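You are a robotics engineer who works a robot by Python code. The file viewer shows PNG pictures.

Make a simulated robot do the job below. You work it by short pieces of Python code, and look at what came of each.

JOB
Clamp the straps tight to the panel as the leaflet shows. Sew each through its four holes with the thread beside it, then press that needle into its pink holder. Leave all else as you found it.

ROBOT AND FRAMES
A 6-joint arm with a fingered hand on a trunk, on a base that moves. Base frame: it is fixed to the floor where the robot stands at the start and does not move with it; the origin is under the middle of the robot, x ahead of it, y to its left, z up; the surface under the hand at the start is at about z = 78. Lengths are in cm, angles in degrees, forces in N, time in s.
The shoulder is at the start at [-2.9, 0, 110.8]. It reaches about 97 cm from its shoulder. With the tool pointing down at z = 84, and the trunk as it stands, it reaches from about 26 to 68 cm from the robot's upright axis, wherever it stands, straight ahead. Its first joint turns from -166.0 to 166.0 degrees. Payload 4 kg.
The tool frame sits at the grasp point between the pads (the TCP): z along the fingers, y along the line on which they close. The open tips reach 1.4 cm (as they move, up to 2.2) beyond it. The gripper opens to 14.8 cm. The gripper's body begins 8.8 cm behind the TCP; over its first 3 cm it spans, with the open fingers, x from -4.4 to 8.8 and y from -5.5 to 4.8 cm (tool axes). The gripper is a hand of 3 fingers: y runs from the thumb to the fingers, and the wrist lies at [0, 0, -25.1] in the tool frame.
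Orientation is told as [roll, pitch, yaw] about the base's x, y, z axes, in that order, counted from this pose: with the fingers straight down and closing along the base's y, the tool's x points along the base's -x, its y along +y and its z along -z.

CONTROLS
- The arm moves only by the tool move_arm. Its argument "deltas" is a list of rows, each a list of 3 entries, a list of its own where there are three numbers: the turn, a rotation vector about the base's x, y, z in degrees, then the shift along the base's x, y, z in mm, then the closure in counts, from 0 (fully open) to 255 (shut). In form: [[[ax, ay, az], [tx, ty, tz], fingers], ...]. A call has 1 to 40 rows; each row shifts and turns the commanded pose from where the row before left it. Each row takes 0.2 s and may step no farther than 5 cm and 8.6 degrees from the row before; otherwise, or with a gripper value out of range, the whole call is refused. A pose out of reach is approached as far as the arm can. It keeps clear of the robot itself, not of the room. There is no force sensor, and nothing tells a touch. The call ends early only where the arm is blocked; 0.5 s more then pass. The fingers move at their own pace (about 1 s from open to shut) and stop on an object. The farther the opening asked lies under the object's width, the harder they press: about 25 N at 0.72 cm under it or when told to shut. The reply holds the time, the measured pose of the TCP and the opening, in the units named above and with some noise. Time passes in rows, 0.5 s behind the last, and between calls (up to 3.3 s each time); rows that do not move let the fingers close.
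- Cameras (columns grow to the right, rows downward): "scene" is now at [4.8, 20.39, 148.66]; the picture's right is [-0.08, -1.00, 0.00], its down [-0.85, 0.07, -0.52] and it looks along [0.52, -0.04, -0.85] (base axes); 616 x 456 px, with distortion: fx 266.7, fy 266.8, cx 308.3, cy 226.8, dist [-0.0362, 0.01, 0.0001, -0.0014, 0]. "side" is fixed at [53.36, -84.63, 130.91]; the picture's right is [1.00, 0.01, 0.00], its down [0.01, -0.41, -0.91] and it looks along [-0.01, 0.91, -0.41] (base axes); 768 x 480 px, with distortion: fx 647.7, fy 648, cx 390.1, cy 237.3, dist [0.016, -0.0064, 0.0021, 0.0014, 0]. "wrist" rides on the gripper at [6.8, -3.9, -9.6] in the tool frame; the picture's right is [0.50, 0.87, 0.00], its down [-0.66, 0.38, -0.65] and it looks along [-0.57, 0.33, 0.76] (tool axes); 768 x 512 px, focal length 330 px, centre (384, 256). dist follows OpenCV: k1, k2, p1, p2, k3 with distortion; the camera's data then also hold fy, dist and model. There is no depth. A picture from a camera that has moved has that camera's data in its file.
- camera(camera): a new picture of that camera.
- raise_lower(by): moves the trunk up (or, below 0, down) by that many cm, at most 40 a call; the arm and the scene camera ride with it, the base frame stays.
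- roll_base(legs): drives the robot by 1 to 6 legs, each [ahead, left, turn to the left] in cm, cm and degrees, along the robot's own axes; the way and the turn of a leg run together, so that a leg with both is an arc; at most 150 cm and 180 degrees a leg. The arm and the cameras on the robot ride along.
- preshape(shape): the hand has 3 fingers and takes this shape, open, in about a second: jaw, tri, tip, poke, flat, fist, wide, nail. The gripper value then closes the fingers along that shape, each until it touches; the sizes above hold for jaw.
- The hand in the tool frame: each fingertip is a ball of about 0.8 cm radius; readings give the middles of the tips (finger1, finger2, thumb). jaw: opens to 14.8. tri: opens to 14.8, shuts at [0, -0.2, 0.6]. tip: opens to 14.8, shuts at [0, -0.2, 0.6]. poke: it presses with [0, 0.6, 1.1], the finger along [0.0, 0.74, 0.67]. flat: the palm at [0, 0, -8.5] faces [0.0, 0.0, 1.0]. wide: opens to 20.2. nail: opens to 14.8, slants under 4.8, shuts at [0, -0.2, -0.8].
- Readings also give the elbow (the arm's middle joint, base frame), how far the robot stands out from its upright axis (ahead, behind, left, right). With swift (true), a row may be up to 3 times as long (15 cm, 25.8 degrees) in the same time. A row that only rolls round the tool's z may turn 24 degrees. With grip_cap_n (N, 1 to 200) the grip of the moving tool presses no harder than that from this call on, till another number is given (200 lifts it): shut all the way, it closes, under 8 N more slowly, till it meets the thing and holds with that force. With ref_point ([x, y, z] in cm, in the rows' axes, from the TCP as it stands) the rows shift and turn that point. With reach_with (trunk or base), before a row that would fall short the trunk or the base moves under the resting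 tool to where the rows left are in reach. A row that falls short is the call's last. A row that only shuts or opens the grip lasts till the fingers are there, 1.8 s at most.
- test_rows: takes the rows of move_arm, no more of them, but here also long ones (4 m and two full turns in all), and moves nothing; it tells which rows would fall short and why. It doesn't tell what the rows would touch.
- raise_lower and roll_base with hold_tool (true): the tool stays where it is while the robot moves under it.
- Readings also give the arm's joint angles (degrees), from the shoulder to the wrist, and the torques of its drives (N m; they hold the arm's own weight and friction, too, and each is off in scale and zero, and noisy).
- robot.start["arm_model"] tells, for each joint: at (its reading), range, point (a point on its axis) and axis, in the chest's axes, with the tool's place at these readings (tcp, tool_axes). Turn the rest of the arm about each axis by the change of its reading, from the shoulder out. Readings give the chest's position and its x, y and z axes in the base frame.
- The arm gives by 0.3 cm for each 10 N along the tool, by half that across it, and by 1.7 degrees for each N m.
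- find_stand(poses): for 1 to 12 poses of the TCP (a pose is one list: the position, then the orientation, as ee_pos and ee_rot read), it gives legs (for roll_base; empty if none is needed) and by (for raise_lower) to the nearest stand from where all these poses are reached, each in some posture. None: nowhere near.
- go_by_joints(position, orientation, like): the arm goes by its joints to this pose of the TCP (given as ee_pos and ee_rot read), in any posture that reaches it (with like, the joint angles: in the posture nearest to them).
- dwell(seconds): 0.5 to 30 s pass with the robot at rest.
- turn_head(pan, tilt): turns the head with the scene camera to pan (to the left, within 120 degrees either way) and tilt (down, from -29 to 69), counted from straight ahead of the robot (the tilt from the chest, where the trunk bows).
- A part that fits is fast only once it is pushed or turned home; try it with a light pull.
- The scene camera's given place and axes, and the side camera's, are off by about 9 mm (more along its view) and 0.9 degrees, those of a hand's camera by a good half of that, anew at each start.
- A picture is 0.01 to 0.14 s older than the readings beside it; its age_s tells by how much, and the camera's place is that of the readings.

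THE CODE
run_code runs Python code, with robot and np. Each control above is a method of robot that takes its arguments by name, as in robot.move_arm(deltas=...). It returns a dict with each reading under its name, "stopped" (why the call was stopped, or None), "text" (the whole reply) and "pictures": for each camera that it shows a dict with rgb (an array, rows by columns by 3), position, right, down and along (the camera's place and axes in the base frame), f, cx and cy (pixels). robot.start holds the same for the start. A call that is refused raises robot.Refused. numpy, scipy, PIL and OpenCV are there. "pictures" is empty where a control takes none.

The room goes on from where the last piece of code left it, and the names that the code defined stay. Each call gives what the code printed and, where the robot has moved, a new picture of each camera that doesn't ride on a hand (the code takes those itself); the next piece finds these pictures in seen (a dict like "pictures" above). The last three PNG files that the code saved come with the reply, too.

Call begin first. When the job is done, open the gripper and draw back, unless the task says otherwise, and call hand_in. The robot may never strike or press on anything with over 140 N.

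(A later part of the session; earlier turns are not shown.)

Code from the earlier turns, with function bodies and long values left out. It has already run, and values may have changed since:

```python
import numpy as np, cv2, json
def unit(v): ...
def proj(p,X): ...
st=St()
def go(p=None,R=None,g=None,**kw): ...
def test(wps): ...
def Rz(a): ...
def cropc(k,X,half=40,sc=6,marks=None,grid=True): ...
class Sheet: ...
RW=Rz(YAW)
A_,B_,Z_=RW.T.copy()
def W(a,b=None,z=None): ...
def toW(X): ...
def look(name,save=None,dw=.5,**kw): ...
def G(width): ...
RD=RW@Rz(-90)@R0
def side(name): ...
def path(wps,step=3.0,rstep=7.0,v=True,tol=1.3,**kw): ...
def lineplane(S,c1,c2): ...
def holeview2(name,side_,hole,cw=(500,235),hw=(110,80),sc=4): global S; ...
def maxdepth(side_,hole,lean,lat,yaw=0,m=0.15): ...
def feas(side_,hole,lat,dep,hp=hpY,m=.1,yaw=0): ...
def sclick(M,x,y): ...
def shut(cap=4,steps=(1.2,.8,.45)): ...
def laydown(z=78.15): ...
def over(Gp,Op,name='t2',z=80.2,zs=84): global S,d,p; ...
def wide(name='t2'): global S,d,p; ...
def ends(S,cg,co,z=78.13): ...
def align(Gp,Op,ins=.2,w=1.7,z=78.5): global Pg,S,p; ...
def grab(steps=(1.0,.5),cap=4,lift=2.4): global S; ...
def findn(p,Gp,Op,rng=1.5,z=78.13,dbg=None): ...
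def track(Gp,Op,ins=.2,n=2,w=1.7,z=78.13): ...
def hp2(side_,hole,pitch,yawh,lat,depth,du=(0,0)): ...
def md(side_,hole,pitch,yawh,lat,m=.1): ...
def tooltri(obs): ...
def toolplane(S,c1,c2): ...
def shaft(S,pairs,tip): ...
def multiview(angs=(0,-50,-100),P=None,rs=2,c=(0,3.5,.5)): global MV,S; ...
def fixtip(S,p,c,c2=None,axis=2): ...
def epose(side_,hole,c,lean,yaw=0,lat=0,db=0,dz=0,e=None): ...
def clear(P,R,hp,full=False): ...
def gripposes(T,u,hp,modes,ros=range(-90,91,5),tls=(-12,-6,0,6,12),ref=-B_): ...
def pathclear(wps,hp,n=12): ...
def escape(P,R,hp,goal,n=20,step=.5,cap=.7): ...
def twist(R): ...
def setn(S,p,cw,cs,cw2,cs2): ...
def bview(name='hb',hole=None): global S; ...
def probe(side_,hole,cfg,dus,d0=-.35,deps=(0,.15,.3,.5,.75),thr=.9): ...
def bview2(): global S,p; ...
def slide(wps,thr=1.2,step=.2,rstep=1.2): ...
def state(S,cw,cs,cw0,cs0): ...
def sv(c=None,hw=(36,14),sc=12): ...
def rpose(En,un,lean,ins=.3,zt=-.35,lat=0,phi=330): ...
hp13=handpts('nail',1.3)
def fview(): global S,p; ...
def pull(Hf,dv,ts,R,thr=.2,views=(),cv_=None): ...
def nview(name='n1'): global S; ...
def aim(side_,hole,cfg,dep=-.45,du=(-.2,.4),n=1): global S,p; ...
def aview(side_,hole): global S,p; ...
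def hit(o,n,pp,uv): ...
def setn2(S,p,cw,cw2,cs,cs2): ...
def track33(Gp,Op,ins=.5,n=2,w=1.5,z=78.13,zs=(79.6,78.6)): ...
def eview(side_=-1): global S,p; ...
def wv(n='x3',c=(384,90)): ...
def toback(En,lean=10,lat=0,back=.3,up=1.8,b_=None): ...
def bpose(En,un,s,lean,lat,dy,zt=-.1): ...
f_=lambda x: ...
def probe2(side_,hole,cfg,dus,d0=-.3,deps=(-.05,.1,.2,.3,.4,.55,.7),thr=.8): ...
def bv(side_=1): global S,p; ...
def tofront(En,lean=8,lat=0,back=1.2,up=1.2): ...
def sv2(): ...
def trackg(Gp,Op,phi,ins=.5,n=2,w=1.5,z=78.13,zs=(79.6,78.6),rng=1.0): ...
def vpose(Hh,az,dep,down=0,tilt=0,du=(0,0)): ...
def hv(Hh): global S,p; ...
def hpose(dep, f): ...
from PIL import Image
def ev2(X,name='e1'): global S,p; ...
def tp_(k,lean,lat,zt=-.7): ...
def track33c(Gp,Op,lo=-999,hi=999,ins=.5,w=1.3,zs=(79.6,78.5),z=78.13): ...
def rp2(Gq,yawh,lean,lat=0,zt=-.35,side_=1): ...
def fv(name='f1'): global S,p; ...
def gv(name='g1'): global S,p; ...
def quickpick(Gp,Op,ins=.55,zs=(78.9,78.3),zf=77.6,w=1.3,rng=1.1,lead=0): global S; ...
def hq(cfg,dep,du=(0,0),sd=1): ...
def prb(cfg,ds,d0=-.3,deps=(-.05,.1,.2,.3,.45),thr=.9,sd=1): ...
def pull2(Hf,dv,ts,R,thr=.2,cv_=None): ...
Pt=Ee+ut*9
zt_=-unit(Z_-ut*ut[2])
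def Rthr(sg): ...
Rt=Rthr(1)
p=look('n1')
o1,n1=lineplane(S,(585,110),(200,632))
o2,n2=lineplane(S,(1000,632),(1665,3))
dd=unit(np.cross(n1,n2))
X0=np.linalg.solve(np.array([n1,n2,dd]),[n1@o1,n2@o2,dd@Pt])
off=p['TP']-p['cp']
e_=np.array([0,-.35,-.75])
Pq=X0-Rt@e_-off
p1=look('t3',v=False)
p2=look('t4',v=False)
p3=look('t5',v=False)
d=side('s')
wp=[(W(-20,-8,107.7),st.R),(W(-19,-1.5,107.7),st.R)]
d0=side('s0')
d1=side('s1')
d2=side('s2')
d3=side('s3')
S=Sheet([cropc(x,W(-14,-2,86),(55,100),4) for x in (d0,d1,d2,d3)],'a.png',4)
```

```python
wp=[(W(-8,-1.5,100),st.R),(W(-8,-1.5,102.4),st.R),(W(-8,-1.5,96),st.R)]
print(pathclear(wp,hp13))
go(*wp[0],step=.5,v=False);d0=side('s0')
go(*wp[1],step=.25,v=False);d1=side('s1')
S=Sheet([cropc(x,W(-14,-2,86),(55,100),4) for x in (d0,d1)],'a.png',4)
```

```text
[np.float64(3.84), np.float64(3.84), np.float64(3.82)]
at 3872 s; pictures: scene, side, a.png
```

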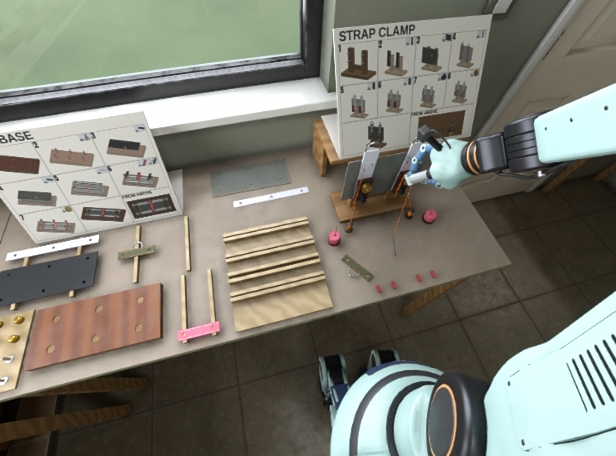

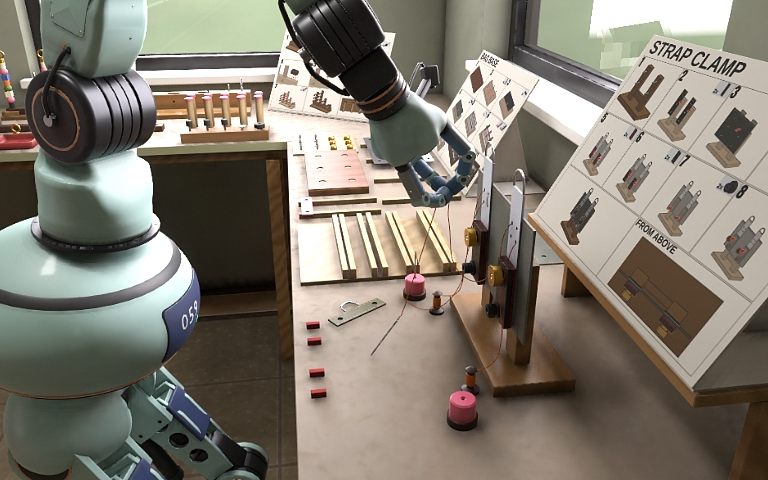

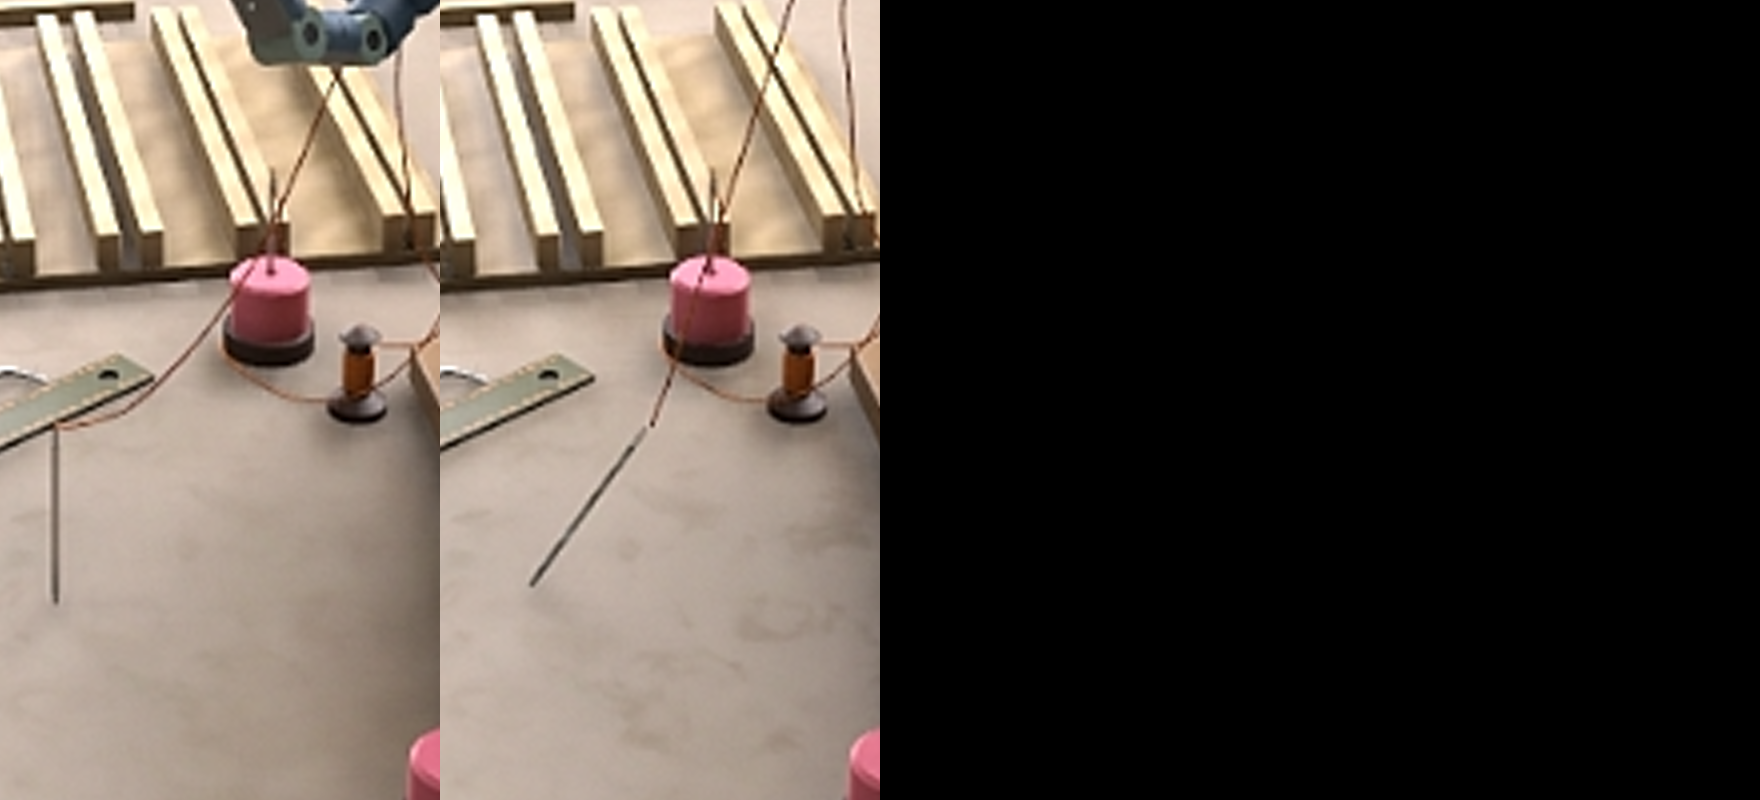

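```python
go(W(-8.5,-1.5,96),step=.4,v=False)
go(W(-12,-5,91),step=.5,v=False);d0=side('s0')
go(g=G(1.5),v=False);go(g=G(3),v=False);d1=side('s1')
go(st.p-st.R[:,2]*5,step=1,v=False);d2=side('s2')
st.g=G(1.3);path([(W(-18,0,92),Rz(-120)@RD),(W(-18,0,82),Rz(-120)@RD)],step=2,rstep=6)
p=look('t1',v=False);d3=side('s3')
Sheet([cropc(x,W(-11,-3,85),(66,90),10/3) for x in (d0,d1,d2,d3)],'b.png',4)
S=Sheet([cropc(p,(384,256),(384,256),2)],'a.png')
```

```text
t3890 pos [49.54 -7.15 81.83] rot [  0.   -0.2 160. ] err [-0.3   0.38 -0.17] [0.07 0.19 0.45] w 1.28 q [10.6, 26.8, 0.0, 130.0, 5.7, 15.3, 93.9]
at 3892 s; pictures: scene, side, b.png, a.png
```

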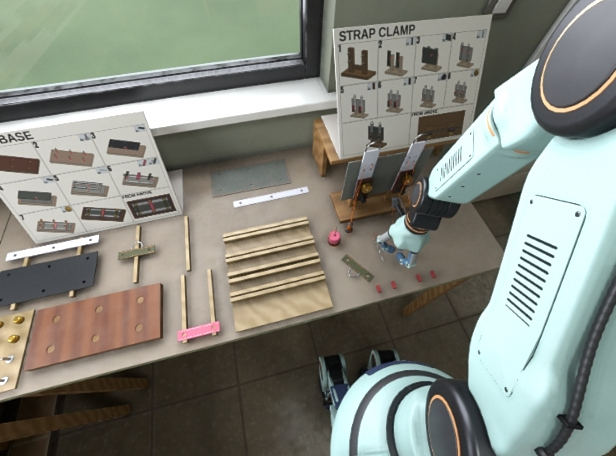

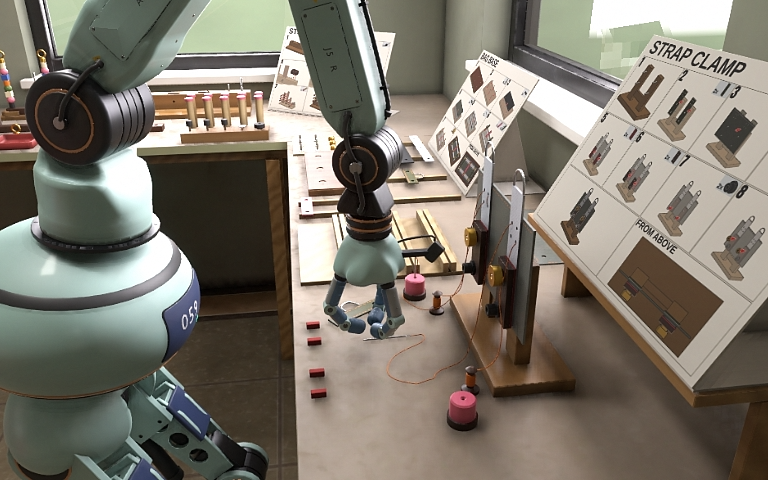

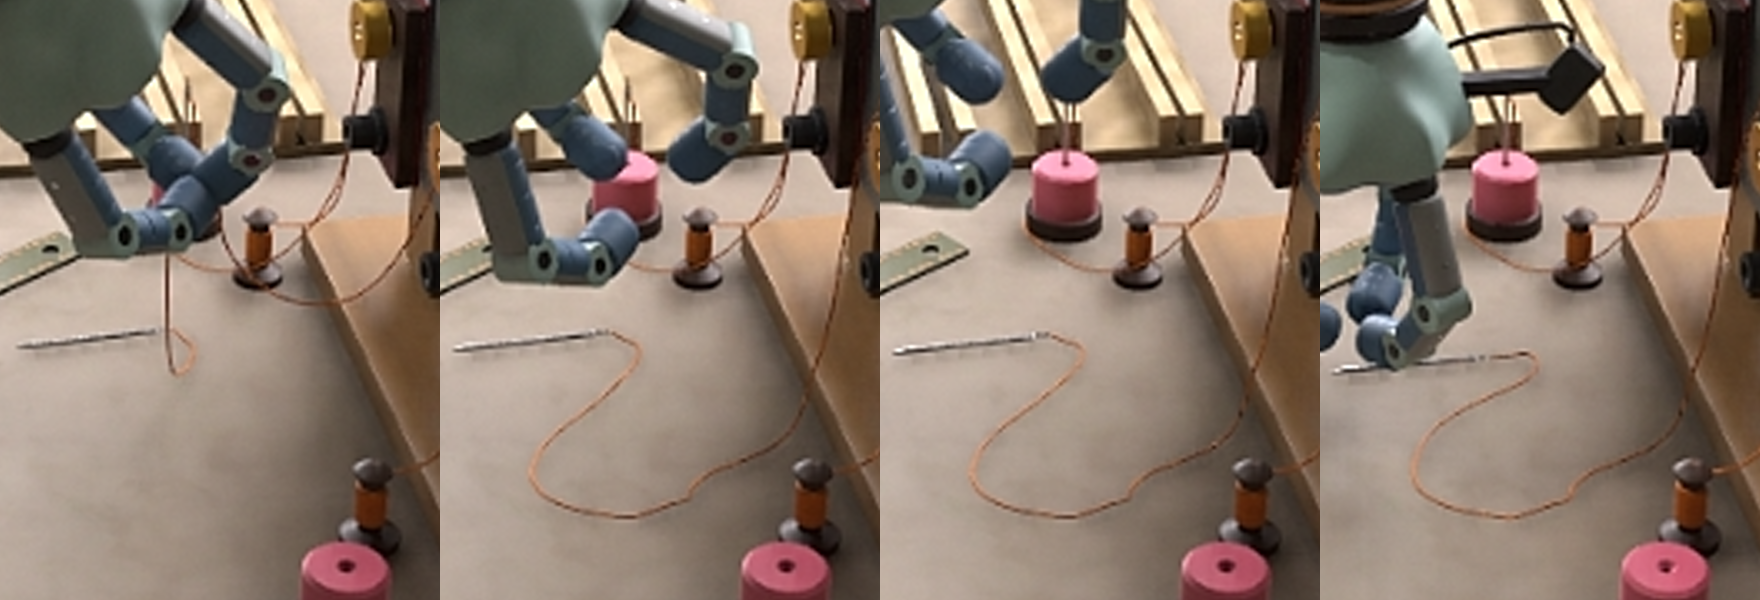

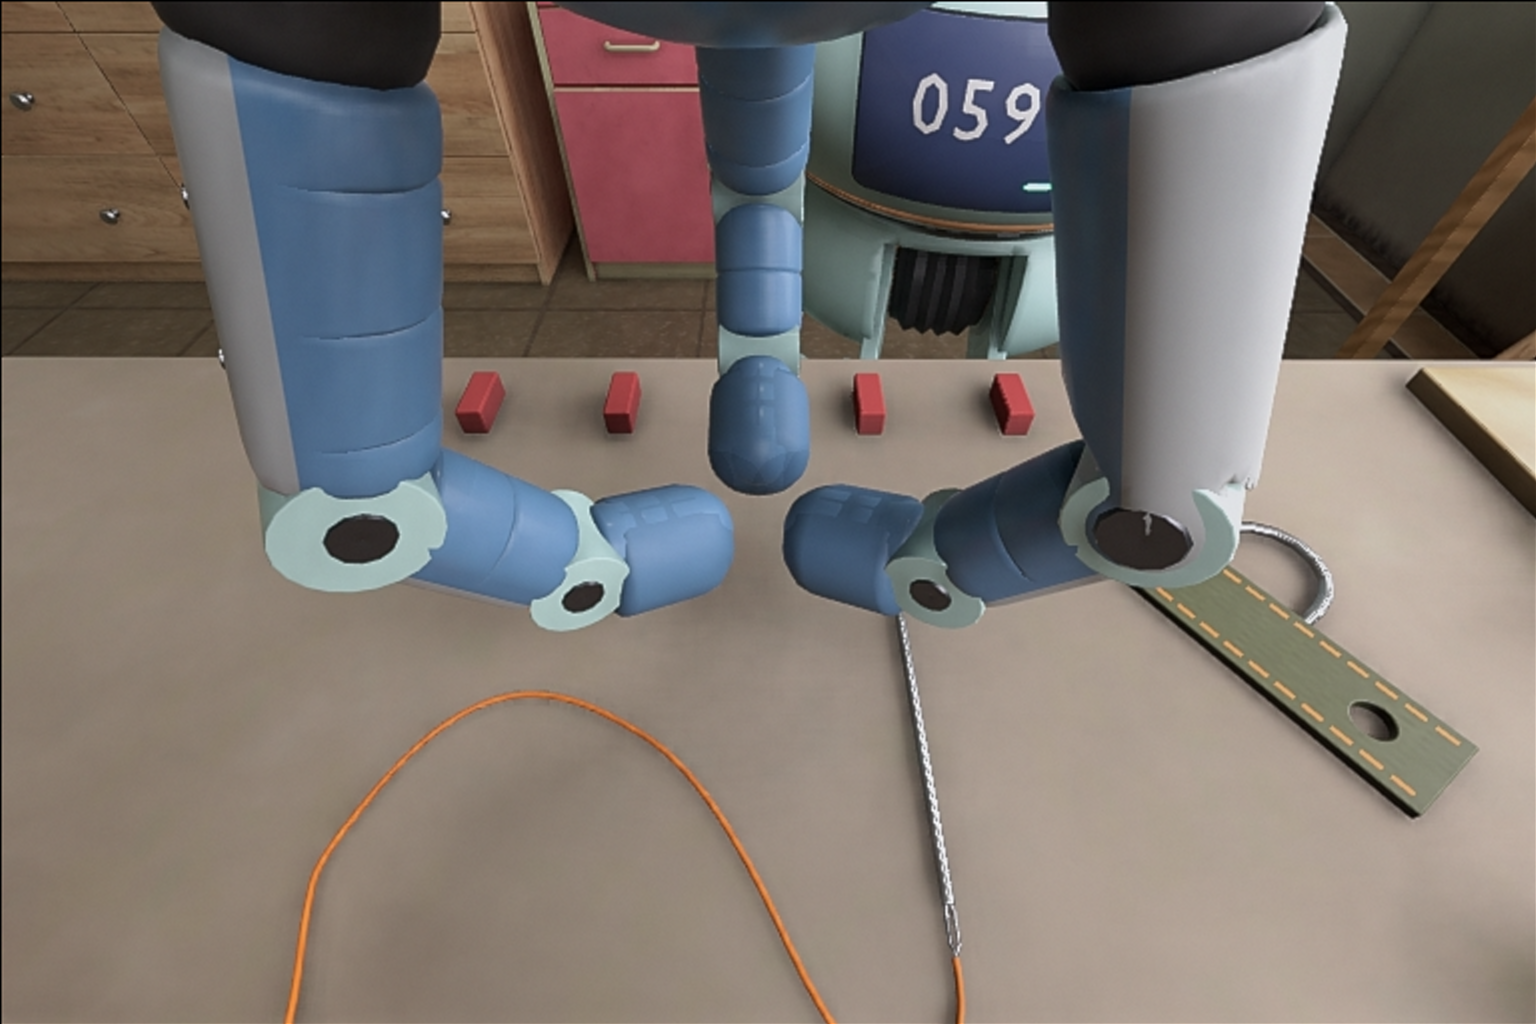

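```python
Gp,Op=ends(S,(900,615),(957,955));v=unit(Op-Gp);Gp=Op-v*7.15;print(toW(Gp))
Gp,Op=track33(Gp,Op,ins=.55,n=1,w=1.3,zs=(79.8,))
p=look('t1',v=False);S=Sheet([cropc(p,(384,300),(200,212),3,marks=[Gp,Op])],'a.png')
```

```text
grip end [-18.53   3.75  78.13] other [-11.67   3.86  78.13] len 6.86
[-18.82   3.74  78.13]
findn score 1 dt 0.23 0.40
at 3898 s; pictures: scene, side, a.png
```

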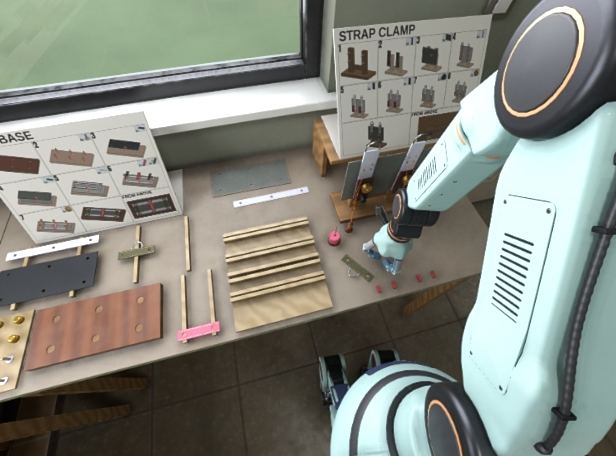

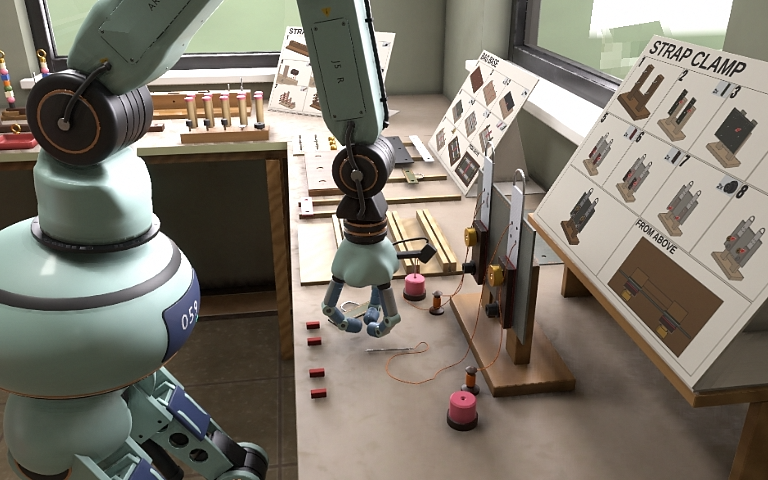

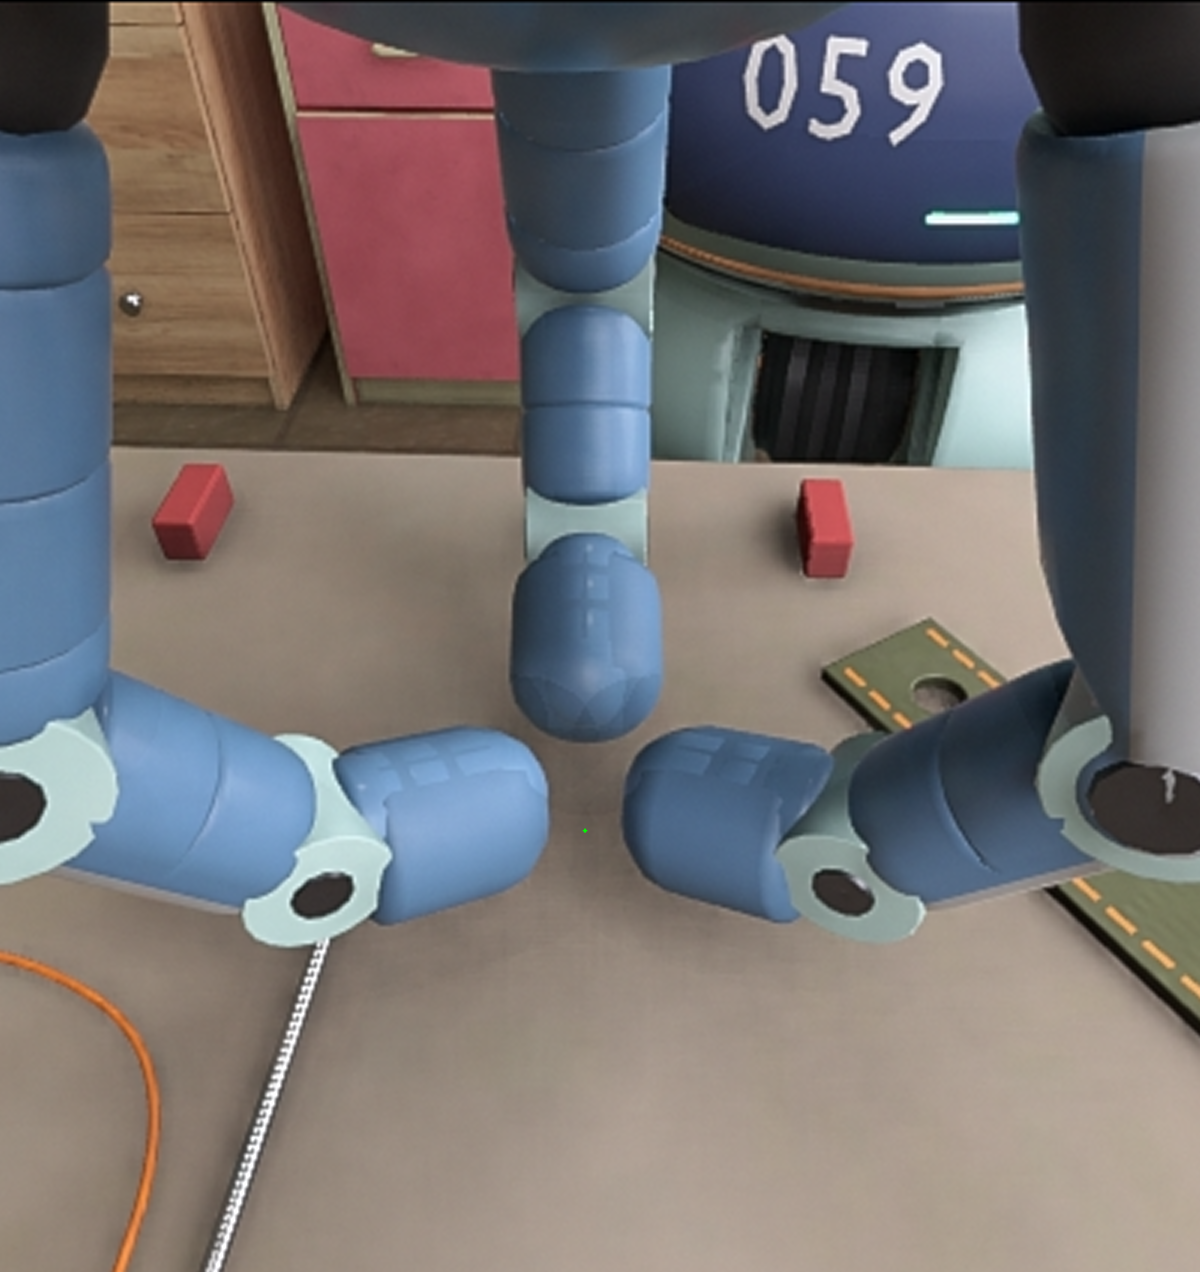

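```python
G1,O1=ends(S,(322,945),(213,1268));v=unit(O1-G1);Gp=G1-v*((toW(G1)[0]+18.6)/(v@A_));Op=Gp+v*7.15
go(np.r_[(Gp+v*.55-B_*1.2)[:2],80.2],v=False)
p=look('t1',v=False,dw=0);Gp,Op=findn(p,Gp-B_*1.2,Op-B_*1.2,rng=2.2);print(toW(Gp),toW(Op))
Gp,Op=track33(Gp,Op,ins=.55,n=1,w=1.3,zs=(79.8,))
p=look('t1',v=False);S=Sheet([cropc(p,(384,300),(200,212),3,marks=[Gp,Op])],'a.png')
```

```text
grip end [-16.77   0.59  78.13] other [-12.8    0.33  78.13] len 3.97
findn score 31 dt -0.43 -0.87
[-18.63  -0.91  78.13] [-11.54  -1.83  78.13]
findn score 30 dt -0.27 -0.33
at 3905 s; pictures: scene, side, a.png
```

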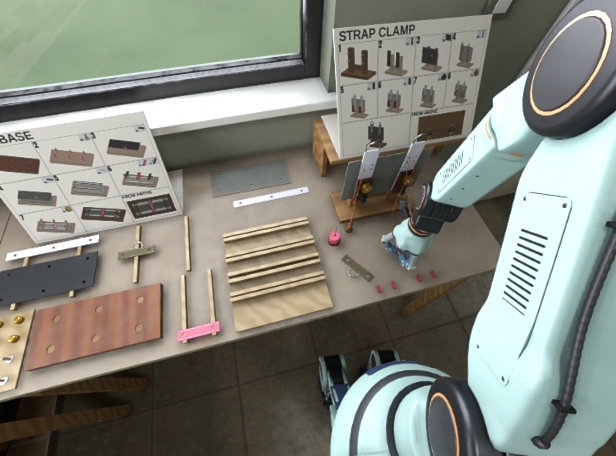

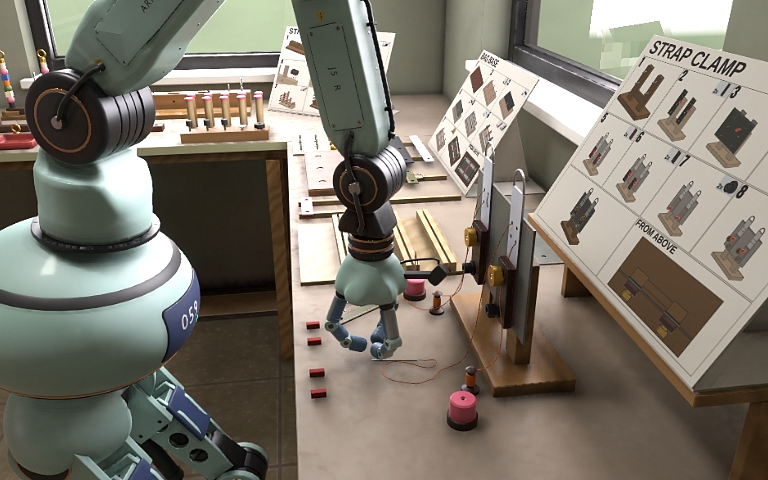

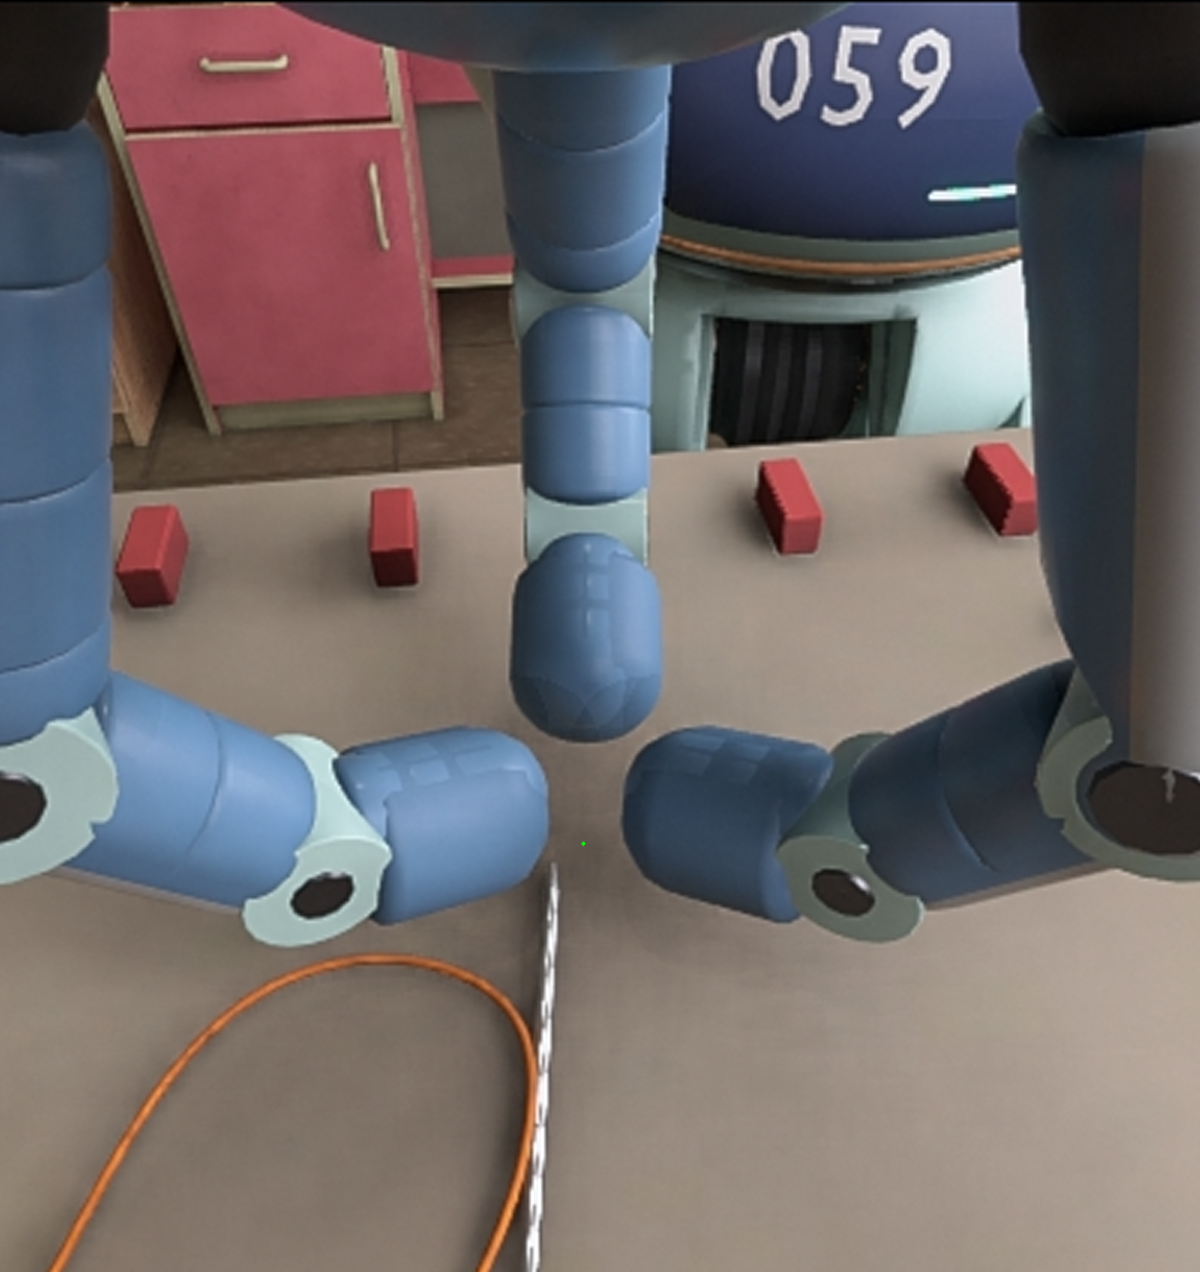

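```python
Gp,Op=ends(S,(554,864),(533,1268));v=unit(Op-Gp);Op=Gp+v*7.15
Gp,Op=quickpick(Gp,Op,ins=.56,zs=(78.9,78.3),zf=77.55,lead=.5)
```

```text
grip end [-18.35  -1.63  78.13] other [-13.1   -2.41  78.13] len 5.31
findn score 21 dt -0.53 -0.90
findn score 22 dt -0.23 -0.43
findn score 18 dt -0.27 -0.10
0.13 [[0.68, 0.4, -0.8], [-0.69, 0.38, -0.71], [0.01, -0.8, -0.87]]
[[0.57, 0.33, -0.55], [-0.62, 0.45, -0.59], [0.02, -0.6, -0.62]] [-18.54  -2.65  78.13] [-11.53  -4.09  78.13]
at 3916 s; pictures: scene, side, a.png
```

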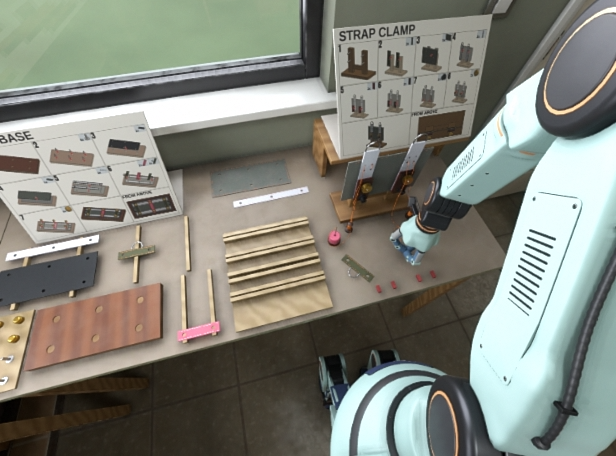

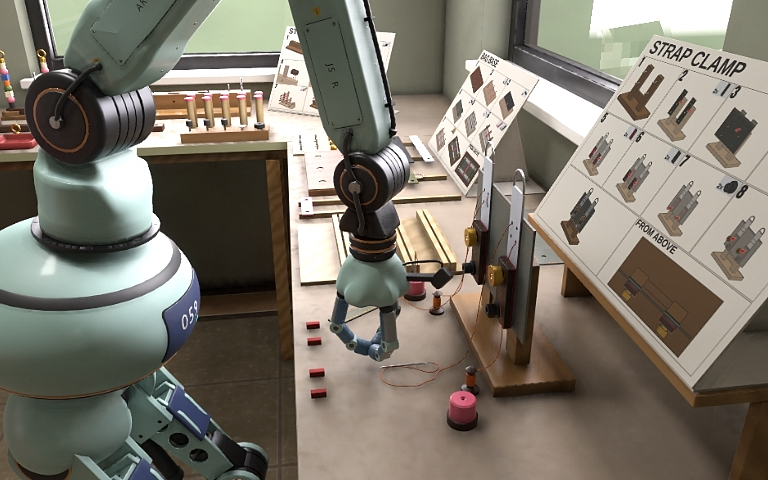

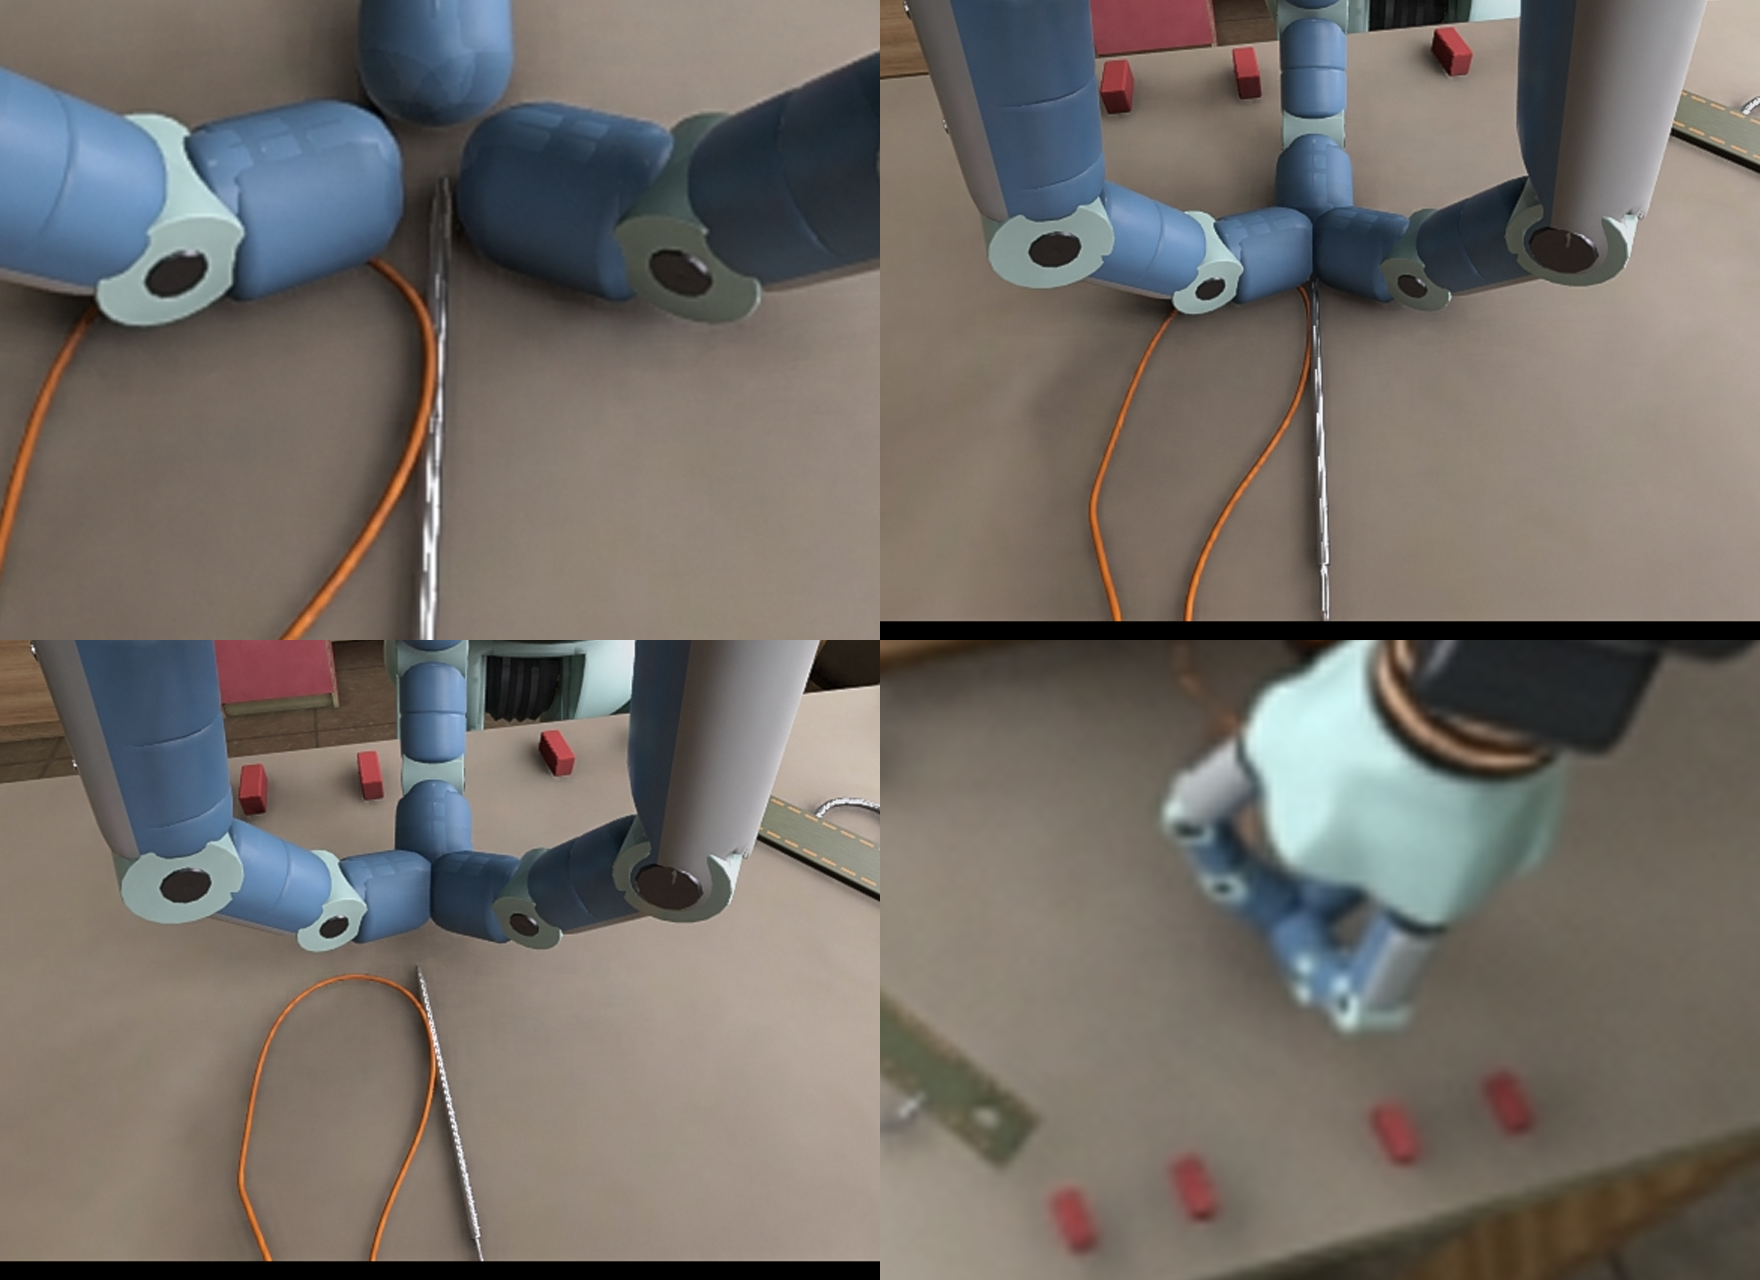

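```python
def findtip(p,Gp,Op,z=78.13,show=False,s0=-1.0,s1=1.6):
    v=unit((Op-Gp)*[1,1,0]);n=np.cross(Z_,v);sc=40
    ss=np.arange(s0,s1+1,1/sc);tt=np.arange(-.4,.401,1/sc);Sm,Tm=np.meshgrid(ss,tt)
    X=np.r_[Gp[:2],z]+Sm[...,None]*v+Tm[...,None]*n
    uv=proj(p,X.reshape(-1,3)).reshape(*Sm.shape,2).astype(np.float32)
    im=cv2.remap(np.ascontiguousarray(p['rgb']),uv[...,0],uv[...,1],cv2.INTER_CUBIC);f=im.astype(float)
    L=f.mean(2);blue=(f[...,2]>f[...,0]+14)&(f[...,0]<170)
    blue=cv2.dilate(cv2.morphologyEx(blue.astype(np.uint8),cv2.MORPH_OPEN,np.ones((7,7),np.uint8)),np.ones((7,7),np.uint8))>0
    g=np.abs(np.roll(L,2,0)+np.roll(L,-2,0)-2*L)/(L.mean(0)+20)*100;g[blue]=0;c=len(tt)//2
    prof=g[c-6:c+7].max(0);prof=np.convolve(prof,np.ones(3)/3,'same')
    on=prof>12;k=len(ss)-1;gap=0;last=k
    for i in range(k,-1,-1):
        if on[i]: last=i;gap=0
        else:
            gap+=1
            if gap>7 and ss[i]<s1: break
    if show: print(np.round(prof[::4]).astype(int));Image.fromarray(im).resize((im.shape[1]*8,im.shape[0]*8),Image.BICUBIC).save('b.png')
    return ss[last]
from PIL import Image
Gp,Op=ends(S,(419,967),(478,1240));v=unit(Op-Gp);Op=Gp+v*7.15
go(g=G(1.3),v=False)
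Gp,Op=track33(Gp,Op,ins=.55,n=1,w=1.3,zs=(79.5,))
p=look('t1',v=False,dw=0);Gp,Op=findn(p,Gp,Op,rng=1.0);s_=findtip(p,Gp,Op,show=True);print(s_);v=unit(Op-Gp)
S=Sheet([cropc(p,(384,300),(200,212),3,marks=[Gp,Gp+v*s_,Op])],'a.png')
```

```text
grip end [-17.31  -3.42  78.13] other [-10.92  -3.33  78.13] len 6.39
findn score 31 dt -0.13 -0.67
findn score 30 dt -0.27 -0.13
[  2   3   3   3   4   4   4   3   4   4   6   4   6   5  34  52  51  77 126 106  36 100 167 163 160 161 149 153 158 146  85  87  94 104 118 121]
0.3500000000000012
at 3923 s; pictures: scene, side, b.png, a.png
```

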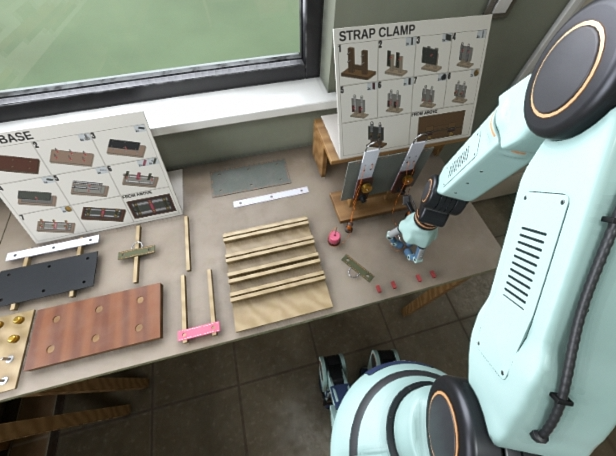

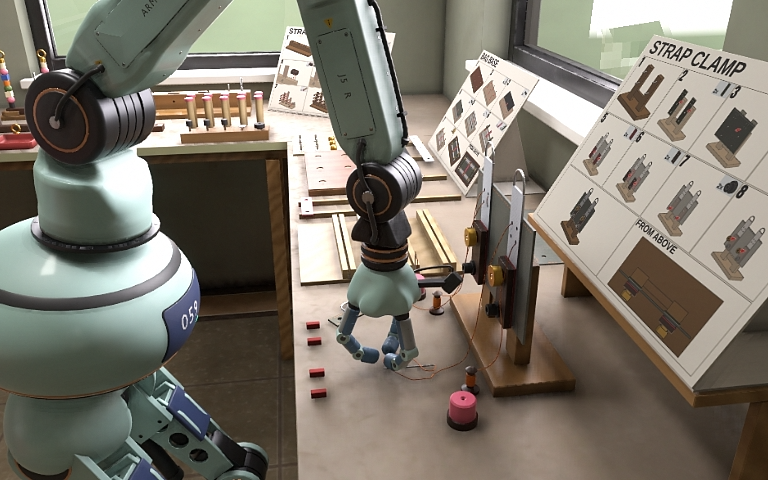

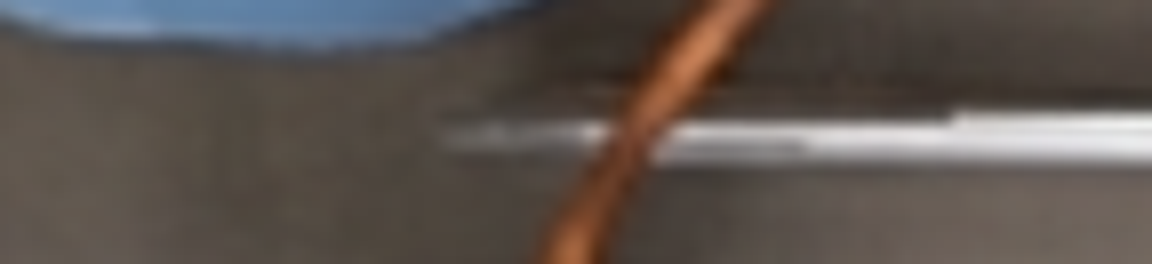

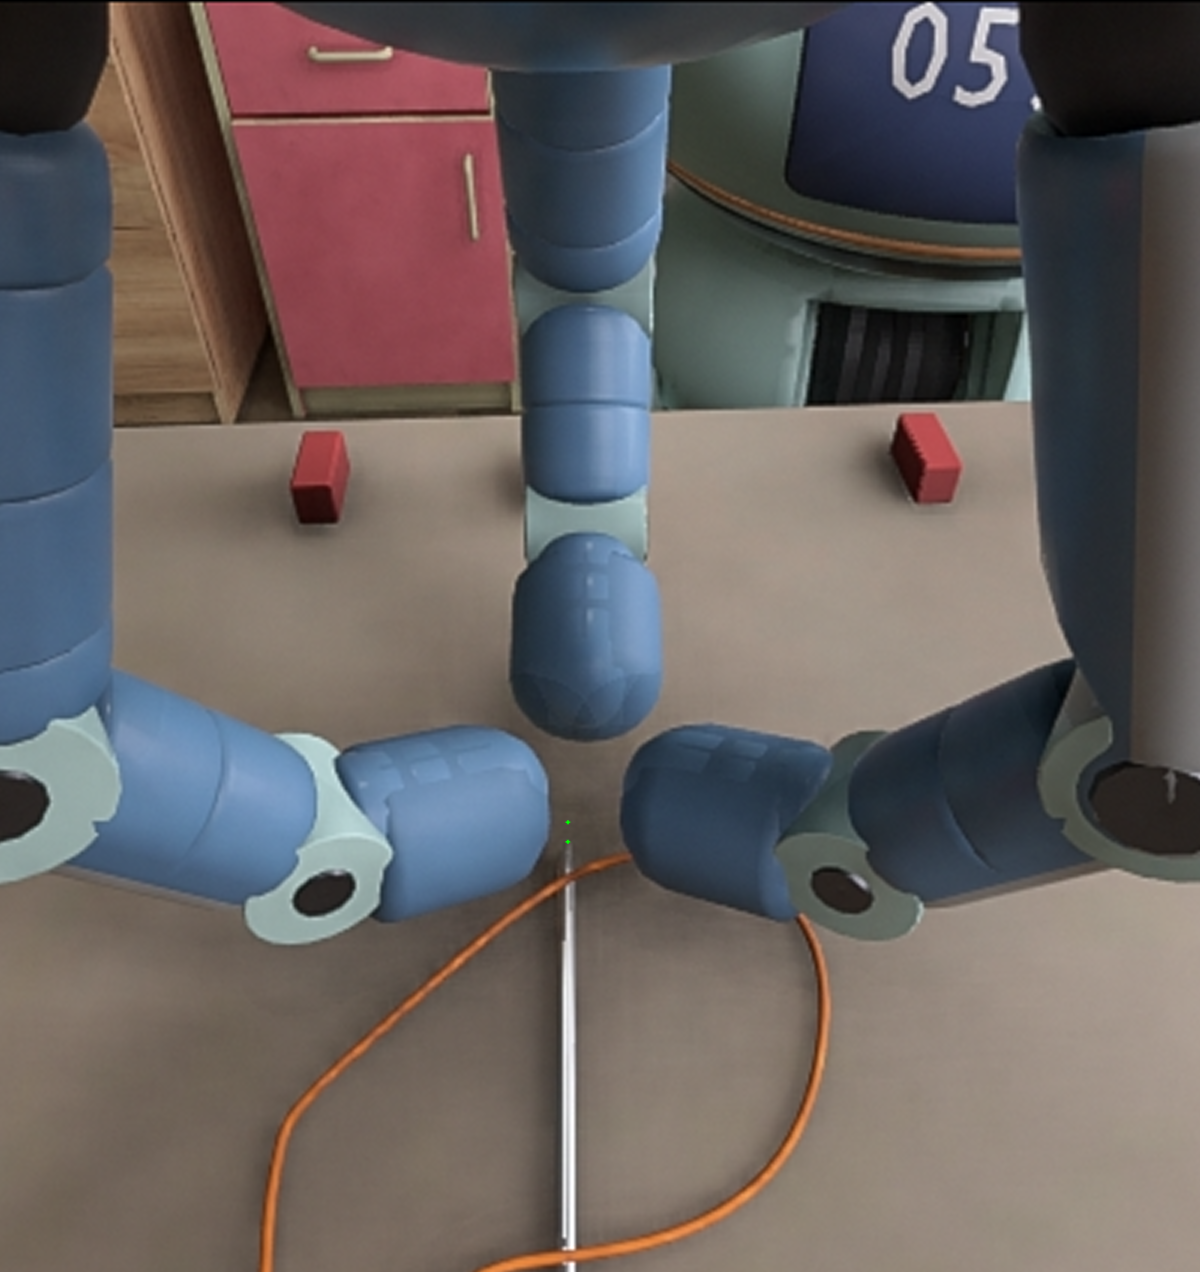

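```python
Gp=Gp+v*s_;Op=Gp+v*7.15
go(st.p+Z_*2+A_*1.5,v=False);ims=[]
for i in range(3):
    p=look('t1',v=False,dw=0);Gp,Op=findn(p,Gp,Op,rng=1.2);ims.append(cropc(p,(384,360),(200,150),2,marks=[Gp,Op]));robot.dwell(seconds=1.5)
p=look('t1',v=False,dw=0);Gp,Op=findn(p,Gp,Op,rng=1.2);ims.append(cropc(p,(384,360),(200,150),2,marks=[Gp,Op]))
S=Sheet(ims,'a.png',2);print(toW(Gp),toW(Op))
```

```text
findn score 4 dt 1.17 0.67
findn score 5 dt 1.17 -0.20
findn score 8 dt 0.83 -0.20
findn score 13 dt 1.00 1.17
[-16.12   0.19  78.13] [-9.59 -2.73 78.13]
at 3933 s; pictures: scene, side, a.png
```

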